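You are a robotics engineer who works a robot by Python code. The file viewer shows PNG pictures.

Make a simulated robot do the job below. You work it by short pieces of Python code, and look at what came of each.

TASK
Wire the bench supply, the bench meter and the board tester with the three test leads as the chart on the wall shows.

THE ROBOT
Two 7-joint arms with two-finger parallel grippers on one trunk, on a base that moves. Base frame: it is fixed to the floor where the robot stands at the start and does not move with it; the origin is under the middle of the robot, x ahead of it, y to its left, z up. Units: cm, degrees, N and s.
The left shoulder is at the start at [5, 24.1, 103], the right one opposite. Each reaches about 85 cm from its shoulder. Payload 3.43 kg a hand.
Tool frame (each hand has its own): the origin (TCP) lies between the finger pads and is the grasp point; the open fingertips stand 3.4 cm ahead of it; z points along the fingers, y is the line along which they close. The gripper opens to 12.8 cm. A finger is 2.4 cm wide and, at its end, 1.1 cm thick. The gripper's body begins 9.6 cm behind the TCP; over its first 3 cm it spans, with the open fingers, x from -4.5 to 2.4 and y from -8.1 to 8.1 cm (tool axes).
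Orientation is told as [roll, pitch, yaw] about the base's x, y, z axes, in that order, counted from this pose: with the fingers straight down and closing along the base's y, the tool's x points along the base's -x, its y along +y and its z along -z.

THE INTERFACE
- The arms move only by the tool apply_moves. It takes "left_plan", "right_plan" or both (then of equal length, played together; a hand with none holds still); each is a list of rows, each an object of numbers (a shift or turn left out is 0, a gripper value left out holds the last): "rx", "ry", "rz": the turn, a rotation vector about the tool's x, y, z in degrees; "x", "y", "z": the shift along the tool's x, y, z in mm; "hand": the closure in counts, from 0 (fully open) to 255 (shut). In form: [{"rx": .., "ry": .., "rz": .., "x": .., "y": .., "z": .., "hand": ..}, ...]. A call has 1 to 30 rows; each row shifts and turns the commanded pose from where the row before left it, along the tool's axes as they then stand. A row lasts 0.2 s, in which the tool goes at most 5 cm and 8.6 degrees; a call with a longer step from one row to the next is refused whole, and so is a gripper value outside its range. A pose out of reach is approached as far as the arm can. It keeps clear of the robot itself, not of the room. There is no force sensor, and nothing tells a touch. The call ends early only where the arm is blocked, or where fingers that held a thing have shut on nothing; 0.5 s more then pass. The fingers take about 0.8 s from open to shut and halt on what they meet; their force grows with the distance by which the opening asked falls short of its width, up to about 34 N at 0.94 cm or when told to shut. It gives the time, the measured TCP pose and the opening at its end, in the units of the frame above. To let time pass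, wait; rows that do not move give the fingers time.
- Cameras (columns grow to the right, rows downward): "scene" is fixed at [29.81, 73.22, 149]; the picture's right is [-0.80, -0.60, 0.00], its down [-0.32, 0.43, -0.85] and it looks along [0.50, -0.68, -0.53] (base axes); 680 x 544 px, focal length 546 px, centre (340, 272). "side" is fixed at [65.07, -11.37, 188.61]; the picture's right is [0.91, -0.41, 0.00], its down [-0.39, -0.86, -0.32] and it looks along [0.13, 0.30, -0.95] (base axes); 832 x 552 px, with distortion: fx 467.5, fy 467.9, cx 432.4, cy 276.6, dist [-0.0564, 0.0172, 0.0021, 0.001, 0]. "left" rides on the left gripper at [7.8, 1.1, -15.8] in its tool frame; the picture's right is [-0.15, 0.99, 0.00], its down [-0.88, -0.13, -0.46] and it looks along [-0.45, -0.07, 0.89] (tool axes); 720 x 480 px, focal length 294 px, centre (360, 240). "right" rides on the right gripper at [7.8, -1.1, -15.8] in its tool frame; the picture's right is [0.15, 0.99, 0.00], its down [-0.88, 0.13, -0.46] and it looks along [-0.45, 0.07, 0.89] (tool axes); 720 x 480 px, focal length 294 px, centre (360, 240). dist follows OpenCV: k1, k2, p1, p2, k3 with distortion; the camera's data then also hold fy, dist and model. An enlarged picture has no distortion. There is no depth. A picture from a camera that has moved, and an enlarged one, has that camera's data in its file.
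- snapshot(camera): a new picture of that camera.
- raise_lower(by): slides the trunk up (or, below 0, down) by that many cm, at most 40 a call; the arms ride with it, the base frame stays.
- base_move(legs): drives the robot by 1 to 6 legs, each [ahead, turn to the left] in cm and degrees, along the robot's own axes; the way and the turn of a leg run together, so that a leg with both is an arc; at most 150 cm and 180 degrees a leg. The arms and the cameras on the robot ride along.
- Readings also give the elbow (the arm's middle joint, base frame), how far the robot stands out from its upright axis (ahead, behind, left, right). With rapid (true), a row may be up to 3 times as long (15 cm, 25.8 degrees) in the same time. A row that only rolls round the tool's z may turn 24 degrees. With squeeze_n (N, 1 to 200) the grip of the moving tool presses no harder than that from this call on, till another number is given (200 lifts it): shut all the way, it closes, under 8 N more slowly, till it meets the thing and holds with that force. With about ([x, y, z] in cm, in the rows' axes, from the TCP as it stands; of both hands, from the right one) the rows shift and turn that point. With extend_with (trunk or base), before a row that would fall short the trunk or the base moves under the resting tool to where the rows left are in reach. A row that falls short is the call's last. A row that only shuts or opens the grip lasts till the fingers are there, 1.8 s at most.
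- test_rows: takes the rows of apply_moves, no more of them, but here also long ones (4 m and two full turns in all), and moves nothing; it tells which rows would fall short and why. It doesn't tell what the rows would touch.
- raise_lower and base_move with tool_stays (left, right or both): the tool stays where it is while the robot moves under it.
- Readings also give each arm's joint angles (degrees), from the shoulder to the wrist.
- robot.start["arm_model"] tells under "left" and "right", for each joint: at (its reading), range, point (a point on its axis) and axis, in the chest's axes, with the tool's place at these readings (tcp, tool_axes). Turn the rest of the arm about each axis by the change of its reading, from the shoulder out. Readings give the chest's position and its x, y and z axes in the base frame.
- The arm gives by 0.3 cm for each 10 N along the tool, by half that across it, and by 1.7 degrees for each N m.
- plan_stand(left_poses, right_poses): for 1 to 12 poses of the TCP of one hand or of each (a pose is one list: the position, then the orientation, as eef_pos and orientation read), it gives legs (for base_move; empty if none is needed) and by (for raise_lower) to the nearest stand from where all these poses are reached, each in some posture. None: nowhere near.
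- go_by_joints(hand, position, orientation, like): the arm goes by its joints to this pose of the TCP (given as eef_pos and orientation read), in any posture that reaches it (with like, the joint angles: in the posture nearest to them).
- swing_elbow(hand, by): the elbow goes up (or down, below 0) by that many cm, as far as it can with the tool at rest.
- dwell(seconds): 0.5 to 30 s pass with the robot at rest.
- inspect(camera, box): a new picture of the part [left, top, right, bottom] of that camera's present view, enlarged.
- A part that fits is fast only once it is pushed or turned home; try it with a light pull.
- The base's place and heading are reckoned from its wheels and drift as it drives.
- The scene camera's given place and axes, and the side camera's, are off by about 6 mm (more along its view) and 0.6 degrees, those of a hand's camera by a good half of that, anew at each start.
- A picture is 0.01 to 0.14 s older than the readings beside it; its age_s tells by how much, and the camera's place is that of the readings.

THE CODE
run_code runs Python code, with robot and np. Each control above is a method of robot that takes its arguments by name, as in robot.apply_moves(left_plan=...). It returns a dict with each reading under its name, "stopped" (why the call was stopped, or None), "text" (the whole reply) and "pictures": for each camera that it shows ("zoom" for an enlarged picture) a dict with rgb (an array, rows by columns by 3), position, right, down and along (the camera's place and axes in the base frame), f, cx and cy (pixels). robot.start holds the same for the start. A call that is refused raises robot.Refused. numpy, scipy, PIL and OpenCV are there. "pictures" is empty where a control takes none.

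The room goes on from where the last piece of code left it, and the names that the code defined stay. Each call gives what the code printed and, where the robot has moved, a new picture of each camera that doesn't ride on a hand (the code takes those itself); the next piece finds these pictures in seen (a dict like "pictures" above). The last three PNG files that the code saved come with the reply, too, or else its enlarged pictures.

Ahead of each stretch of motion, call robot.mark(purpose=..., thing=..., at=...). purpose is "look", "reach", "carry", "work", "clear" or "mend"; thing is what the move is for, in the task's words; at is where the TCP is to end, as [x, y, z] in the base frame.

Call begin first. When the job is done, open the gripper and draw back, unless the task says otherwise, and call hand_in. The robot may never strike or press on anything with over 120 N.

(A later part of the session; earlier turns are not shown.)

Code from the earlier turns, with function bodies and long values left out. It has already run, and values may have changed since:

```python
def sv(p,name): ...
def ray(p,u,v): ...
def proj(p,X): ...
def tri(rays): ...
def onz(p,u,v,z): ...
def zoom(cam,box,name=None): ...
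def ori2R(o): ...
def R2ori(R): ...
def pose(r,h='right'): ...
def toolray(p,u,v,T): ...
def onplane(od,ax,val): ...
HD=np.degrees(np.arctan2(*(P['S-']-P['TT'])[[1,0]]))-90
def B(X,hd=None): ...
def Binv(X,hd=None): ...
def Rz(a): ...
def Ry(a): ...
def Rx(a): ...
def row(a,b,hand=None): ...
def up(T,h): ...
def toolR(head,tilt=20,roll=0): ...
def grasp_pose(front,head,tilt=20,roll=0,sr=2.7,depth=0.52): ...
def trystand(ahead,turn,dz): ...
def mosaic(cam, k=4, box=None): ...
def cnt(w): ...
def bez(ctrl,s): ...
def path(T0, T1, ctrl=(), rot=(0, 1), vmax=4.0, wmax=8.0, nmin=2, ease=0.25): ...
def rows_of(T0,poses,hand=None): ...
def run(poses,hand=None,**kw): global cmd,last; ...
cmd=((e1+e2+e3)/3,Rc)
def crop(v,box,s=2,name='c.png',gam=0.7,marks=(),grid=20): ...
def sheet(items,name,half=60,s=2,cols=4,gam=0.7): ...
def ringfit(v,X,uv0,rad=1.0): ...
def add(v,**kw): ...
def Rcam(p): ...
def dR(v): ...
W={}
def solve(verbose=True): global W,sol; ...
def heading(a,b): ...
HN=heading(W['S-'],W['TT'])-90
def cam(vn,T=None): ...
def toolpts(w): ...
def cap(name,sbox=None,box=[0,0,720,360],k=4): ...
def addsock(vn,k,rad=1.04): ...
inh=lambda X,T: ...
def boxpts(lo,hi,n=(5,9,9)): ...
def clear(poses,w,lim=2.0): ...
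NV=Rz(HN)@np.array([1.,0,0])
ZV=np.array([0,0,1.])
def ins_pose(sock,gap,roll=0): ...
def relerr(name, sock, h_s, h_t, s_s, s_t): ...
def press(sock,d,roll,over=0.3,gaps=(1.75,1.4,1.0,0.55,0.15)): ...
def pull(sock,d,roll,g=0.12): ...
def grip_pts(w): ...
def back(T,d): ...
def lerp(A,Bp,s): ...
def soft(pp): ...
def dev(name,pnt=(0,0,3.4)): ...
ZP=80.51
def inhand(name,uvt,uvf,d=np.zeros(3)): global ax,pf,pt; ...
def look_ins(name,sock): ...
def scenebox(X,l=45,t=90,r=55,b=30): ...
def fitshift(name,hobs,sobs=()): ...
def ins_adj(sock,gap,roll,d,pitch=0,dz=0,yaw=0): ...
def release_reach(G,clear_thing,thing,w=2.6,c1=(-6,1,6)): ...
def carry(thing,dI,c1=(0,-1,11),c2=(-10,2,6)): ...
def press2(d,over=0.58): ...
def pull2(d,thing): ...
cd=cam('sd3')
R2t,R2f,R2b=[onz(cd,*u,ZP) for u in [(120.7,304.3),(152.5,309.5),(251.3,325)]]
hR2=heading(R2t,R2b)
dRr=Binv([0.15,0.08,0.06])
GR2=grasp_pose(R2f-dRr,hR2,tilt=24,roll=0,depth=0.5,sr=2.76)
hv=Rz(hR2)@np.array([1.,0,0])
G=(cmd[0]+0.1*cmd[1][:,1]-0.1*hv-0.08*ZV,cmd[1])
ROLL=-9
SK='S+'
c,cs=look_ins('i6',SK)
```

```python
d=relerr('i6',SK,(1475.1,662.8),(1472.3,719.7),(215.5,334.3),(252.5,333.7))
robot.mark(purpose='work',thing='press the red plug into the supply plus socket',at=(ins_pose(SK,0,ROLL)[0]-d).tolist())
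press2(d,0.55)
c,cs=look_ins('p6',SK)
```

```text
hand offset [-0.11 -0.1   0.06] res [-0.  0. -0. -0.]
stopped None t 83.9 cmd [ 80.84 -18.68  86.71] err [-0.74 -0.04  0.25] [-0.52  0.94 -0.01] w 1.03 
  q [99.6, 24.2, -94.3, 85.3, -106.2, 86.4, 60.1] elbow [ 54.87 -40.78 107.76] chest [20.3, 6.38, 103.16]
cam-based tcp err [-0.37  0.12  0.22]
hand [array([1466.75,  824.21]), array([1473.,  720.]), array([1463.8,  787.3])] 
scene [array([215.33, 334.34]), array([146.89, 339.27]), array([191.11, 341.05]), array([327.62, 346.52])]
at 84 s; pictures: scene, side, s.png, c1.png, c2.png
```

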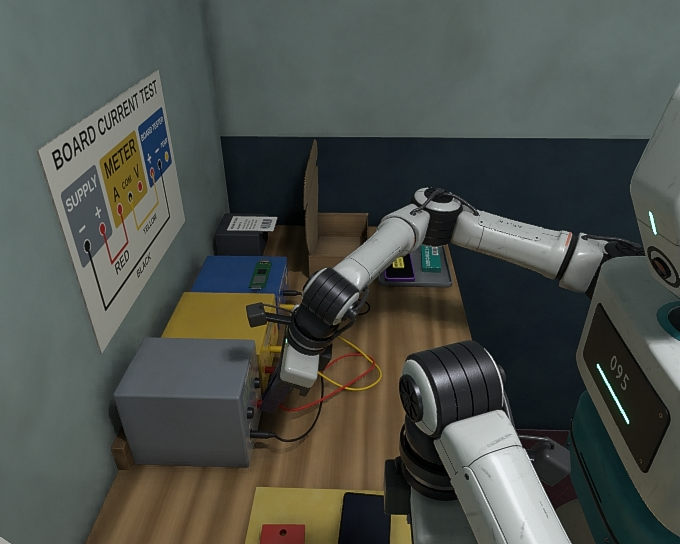

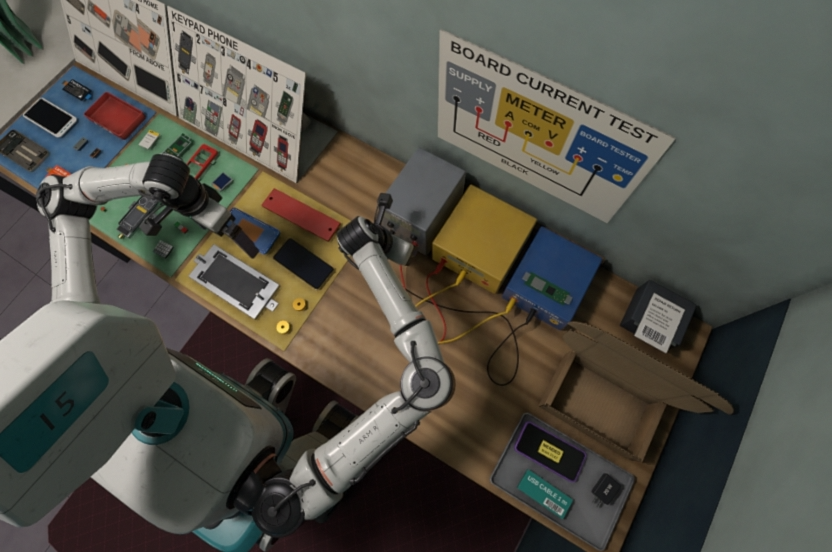

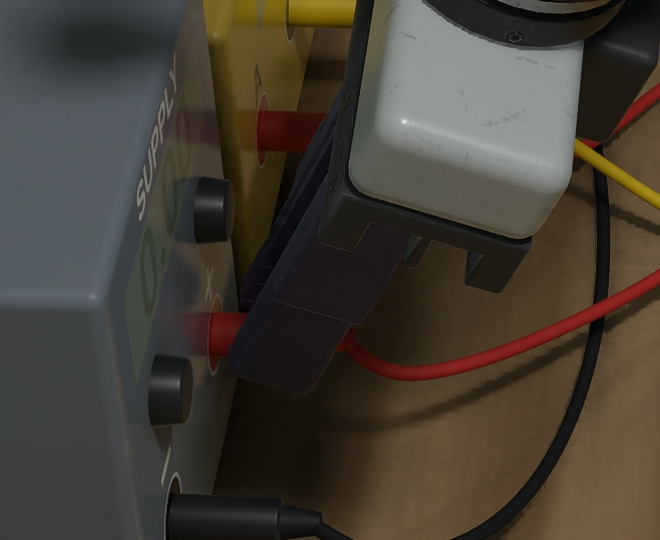

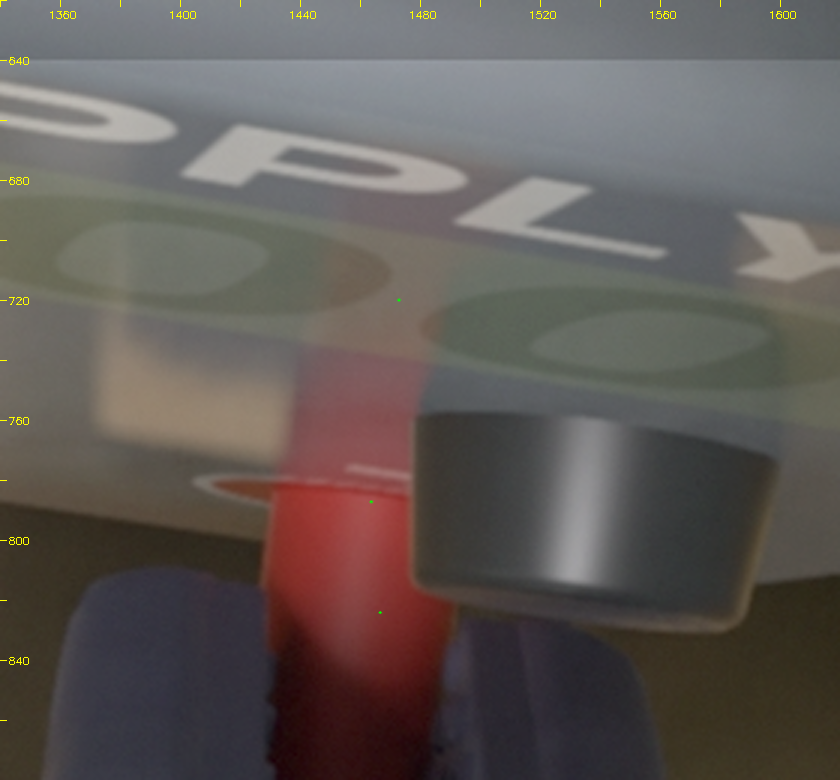

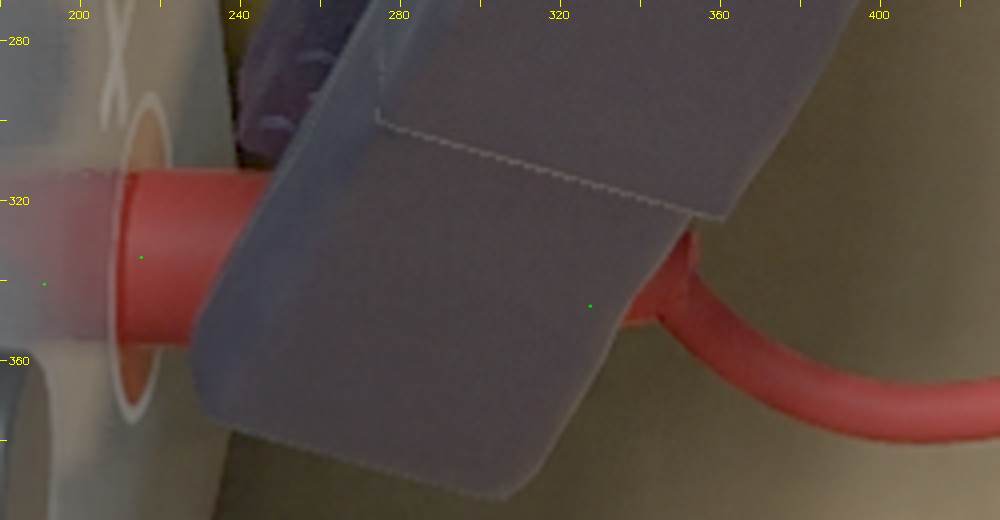

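```python
pull2(d,'light pull on the red plug')
c,cs=look_ins('q6',SK)
```

```text
stopped None t 84.5 cmd [ 80.17 -18.69  86.83] err [-0.09 -0.02  0.11] [ 0.    0.08 -0.05] w 1.03 
  q [99.7, 24.4, -94.3, 86.1, -106.6, 86.5, 60.8] elbow [ 54.7  -40.8  107.74] chest [20.43, 6.58, 102.99]
cam-based tcp err [0.01 0.12 0.06]
hand [array([1470.57,  785.87]), array([1473.,  720.]), array([1463.8,  787.3])] 
scene [array([215.33, 334.34]), array([172.01, 337.97]), array([216.25, 339.35]), array([352.87, 343.61])]
at 85 s; pictures: scene, side, s.png, c1.png, c2.png
```

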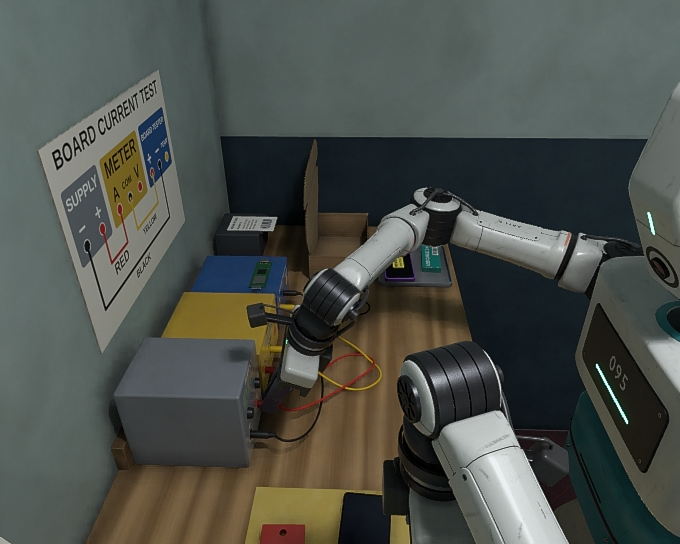

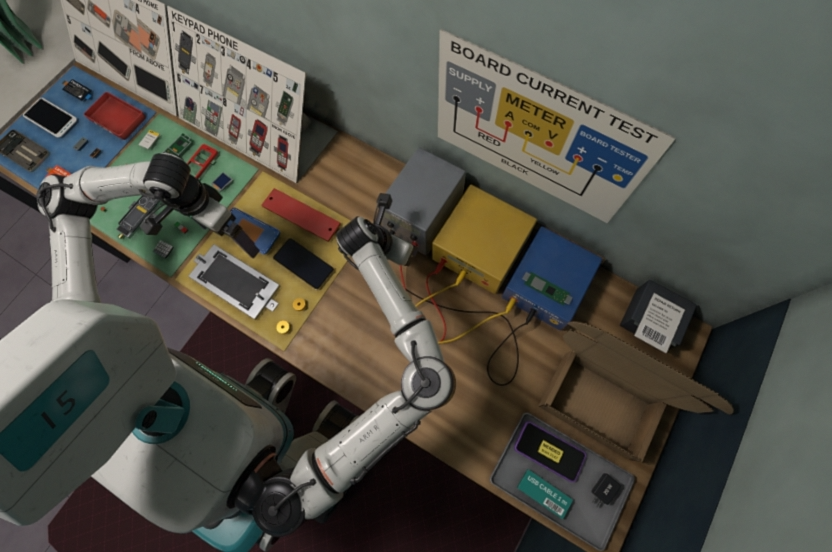

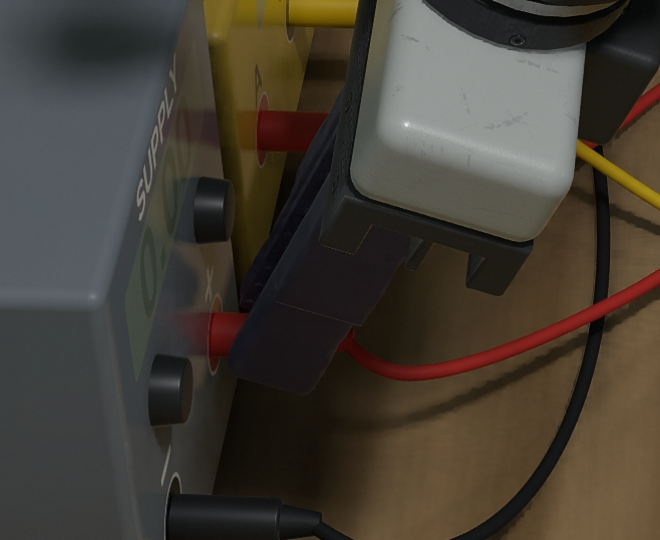

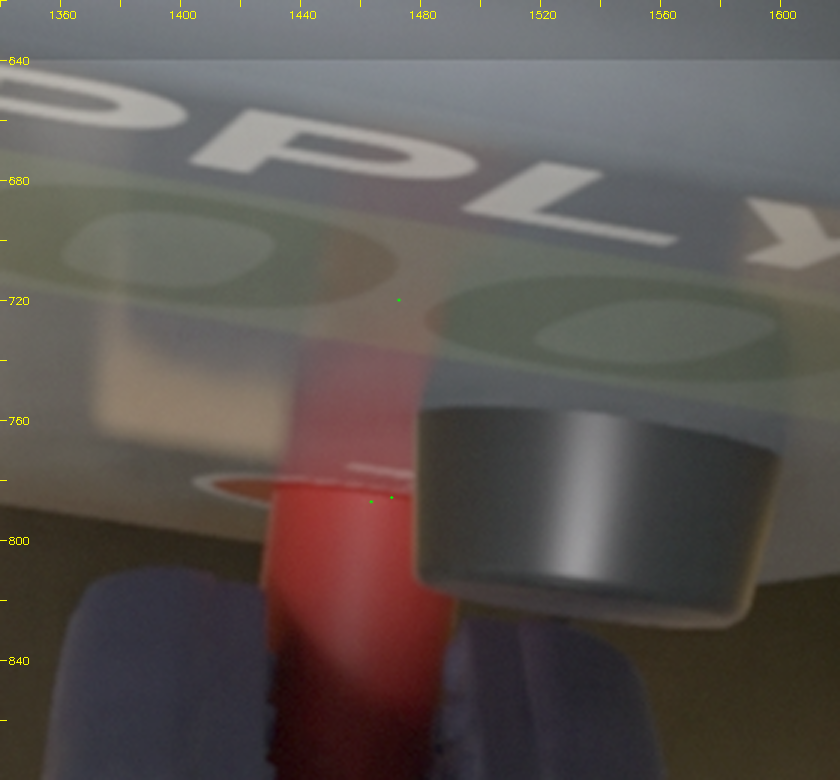

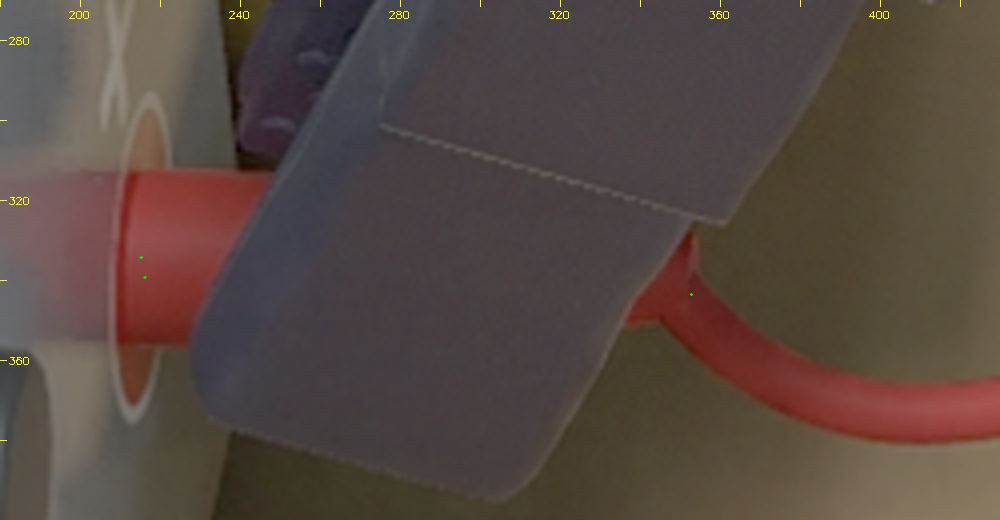

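```python
E=(Binv([63,-25,99]),toolR(HN,24,0))
pp=soft(path(cmd,E,ctrl=[back(cmd,7)[0],back(cmd,12)[0]+Binv([-2,0,0])],rot=(0.2,1.0),vmax=3.0))
clear(pp,2.6); t=robot.test_rows(right_plan=rows_of(cmd,pp))['text']; print(len(pp),t); assert 'every row' in t
hand=[cnt(2.6)]+[cnt(2.6) if T[0][2]<94 else 0. for T in pp]; clear([T for T in pp if T[0][2]>=94],12.8)
robot.mark(purpose='clear',thing='red plug in the supply',at=E[0].tolist())
run([cmd]+pp,hand)
cap('end',sbox=[225,270,400,460],box=[0,0,720,300]); cs=cam('ends')
used=['S-','S+','MA','MCOM','T+','T-']
sheet([(cs,*proj(cs,W[k]-1.6*NV),[proj(cs,W[k]),proj(cs,W[k]-2.74*NV),proj(cs,W[k]-3.74*NV)]) for k in used],'c1.png',half=90,s=2,cols=3,gam=0.6)
```

```text
clear {('tip', 'supply'): (1.01, 0), ('tip', 'knobR'): (0.98, 0), ('fing', 'knobR'): (1.7, 0)}
12 every row is in reach
clear {}
stopped None t 87.8 cmd [ 63. -25.  99.] err [0.05 0.09 0.2 ] [-0.13  0.03  0.14] w 12.75 
  q [113.0, 50.5, -78.8, 121.8, -85.1, 99.4, 71.9] elbow [ 45.5  -52.77 111.37] chest [20.41, 6.56, 102.97]
cam-based tcp err [ 0.02 -0.02  0.16]
at 88 s; pictures: scene, side, r.png, s.png, c1.png
```

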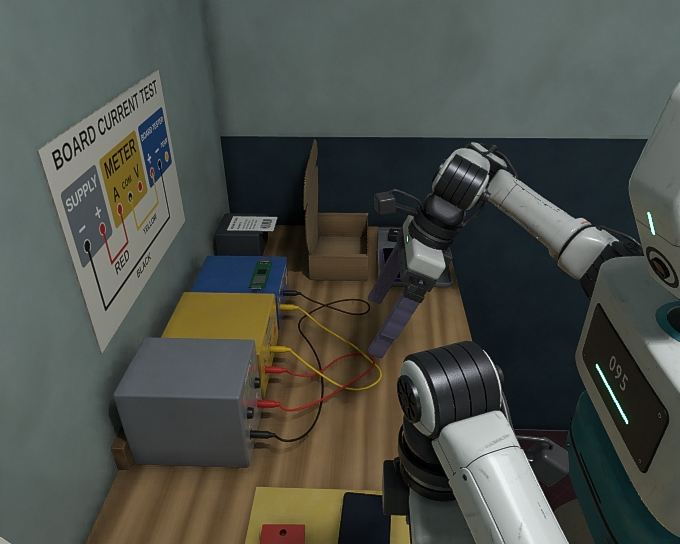

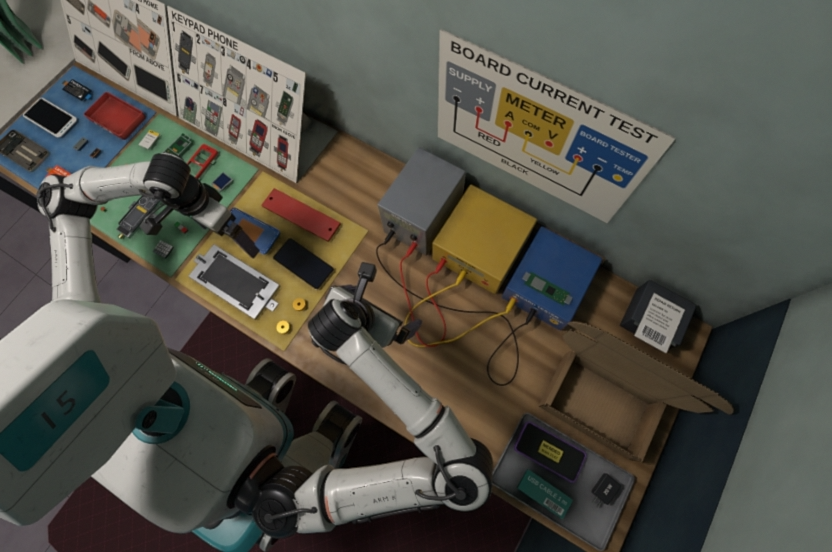

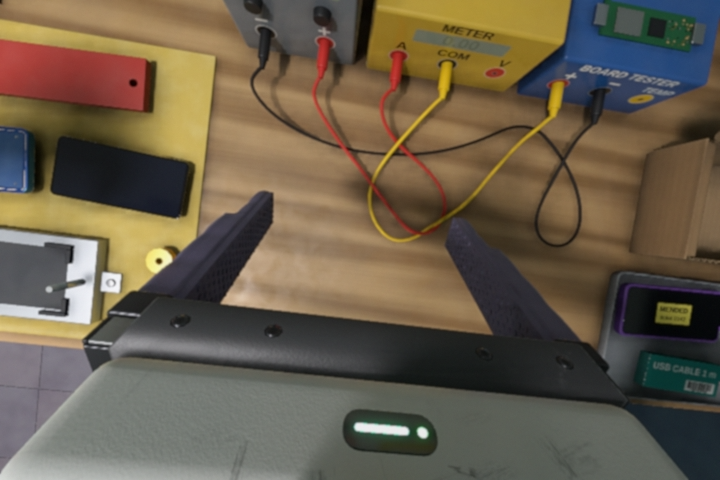

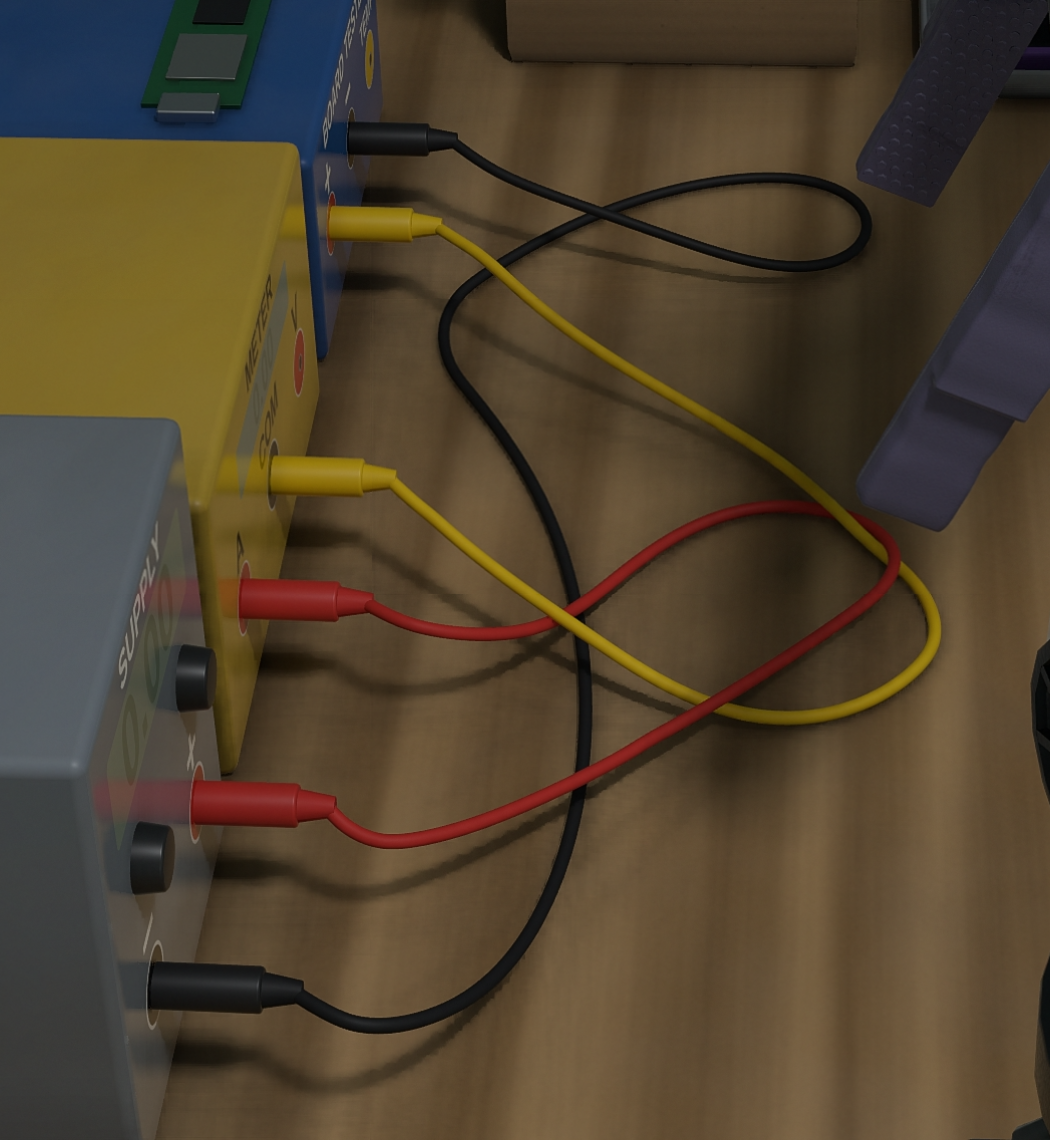

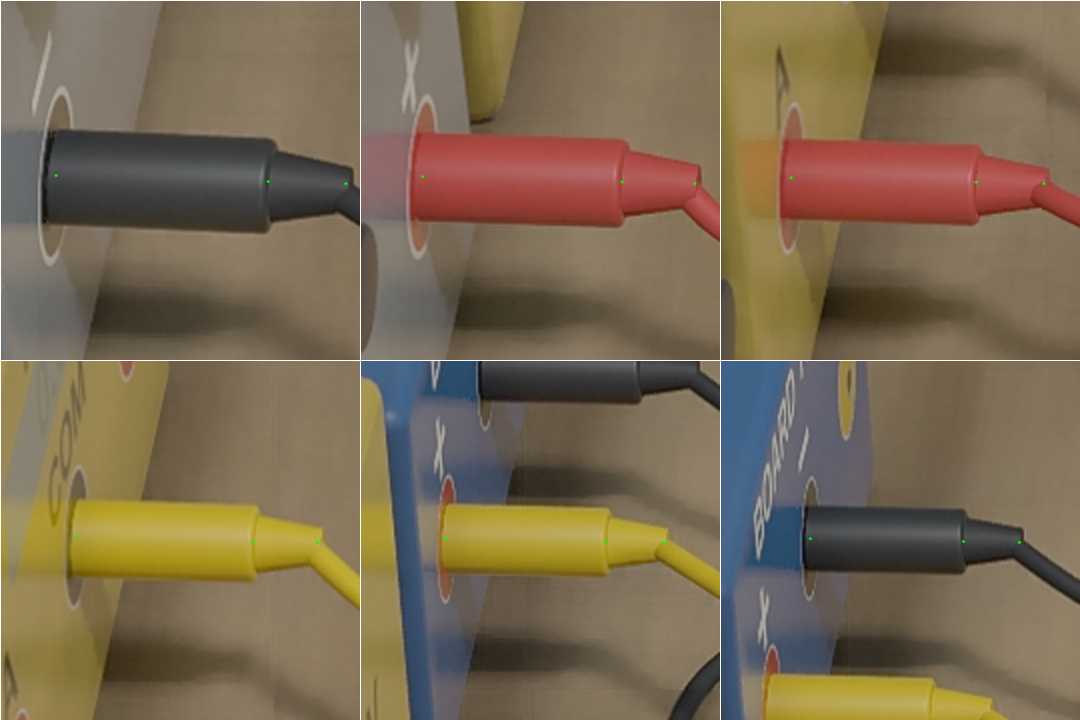

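Request:
hand_in()

```text
Handed in.
```

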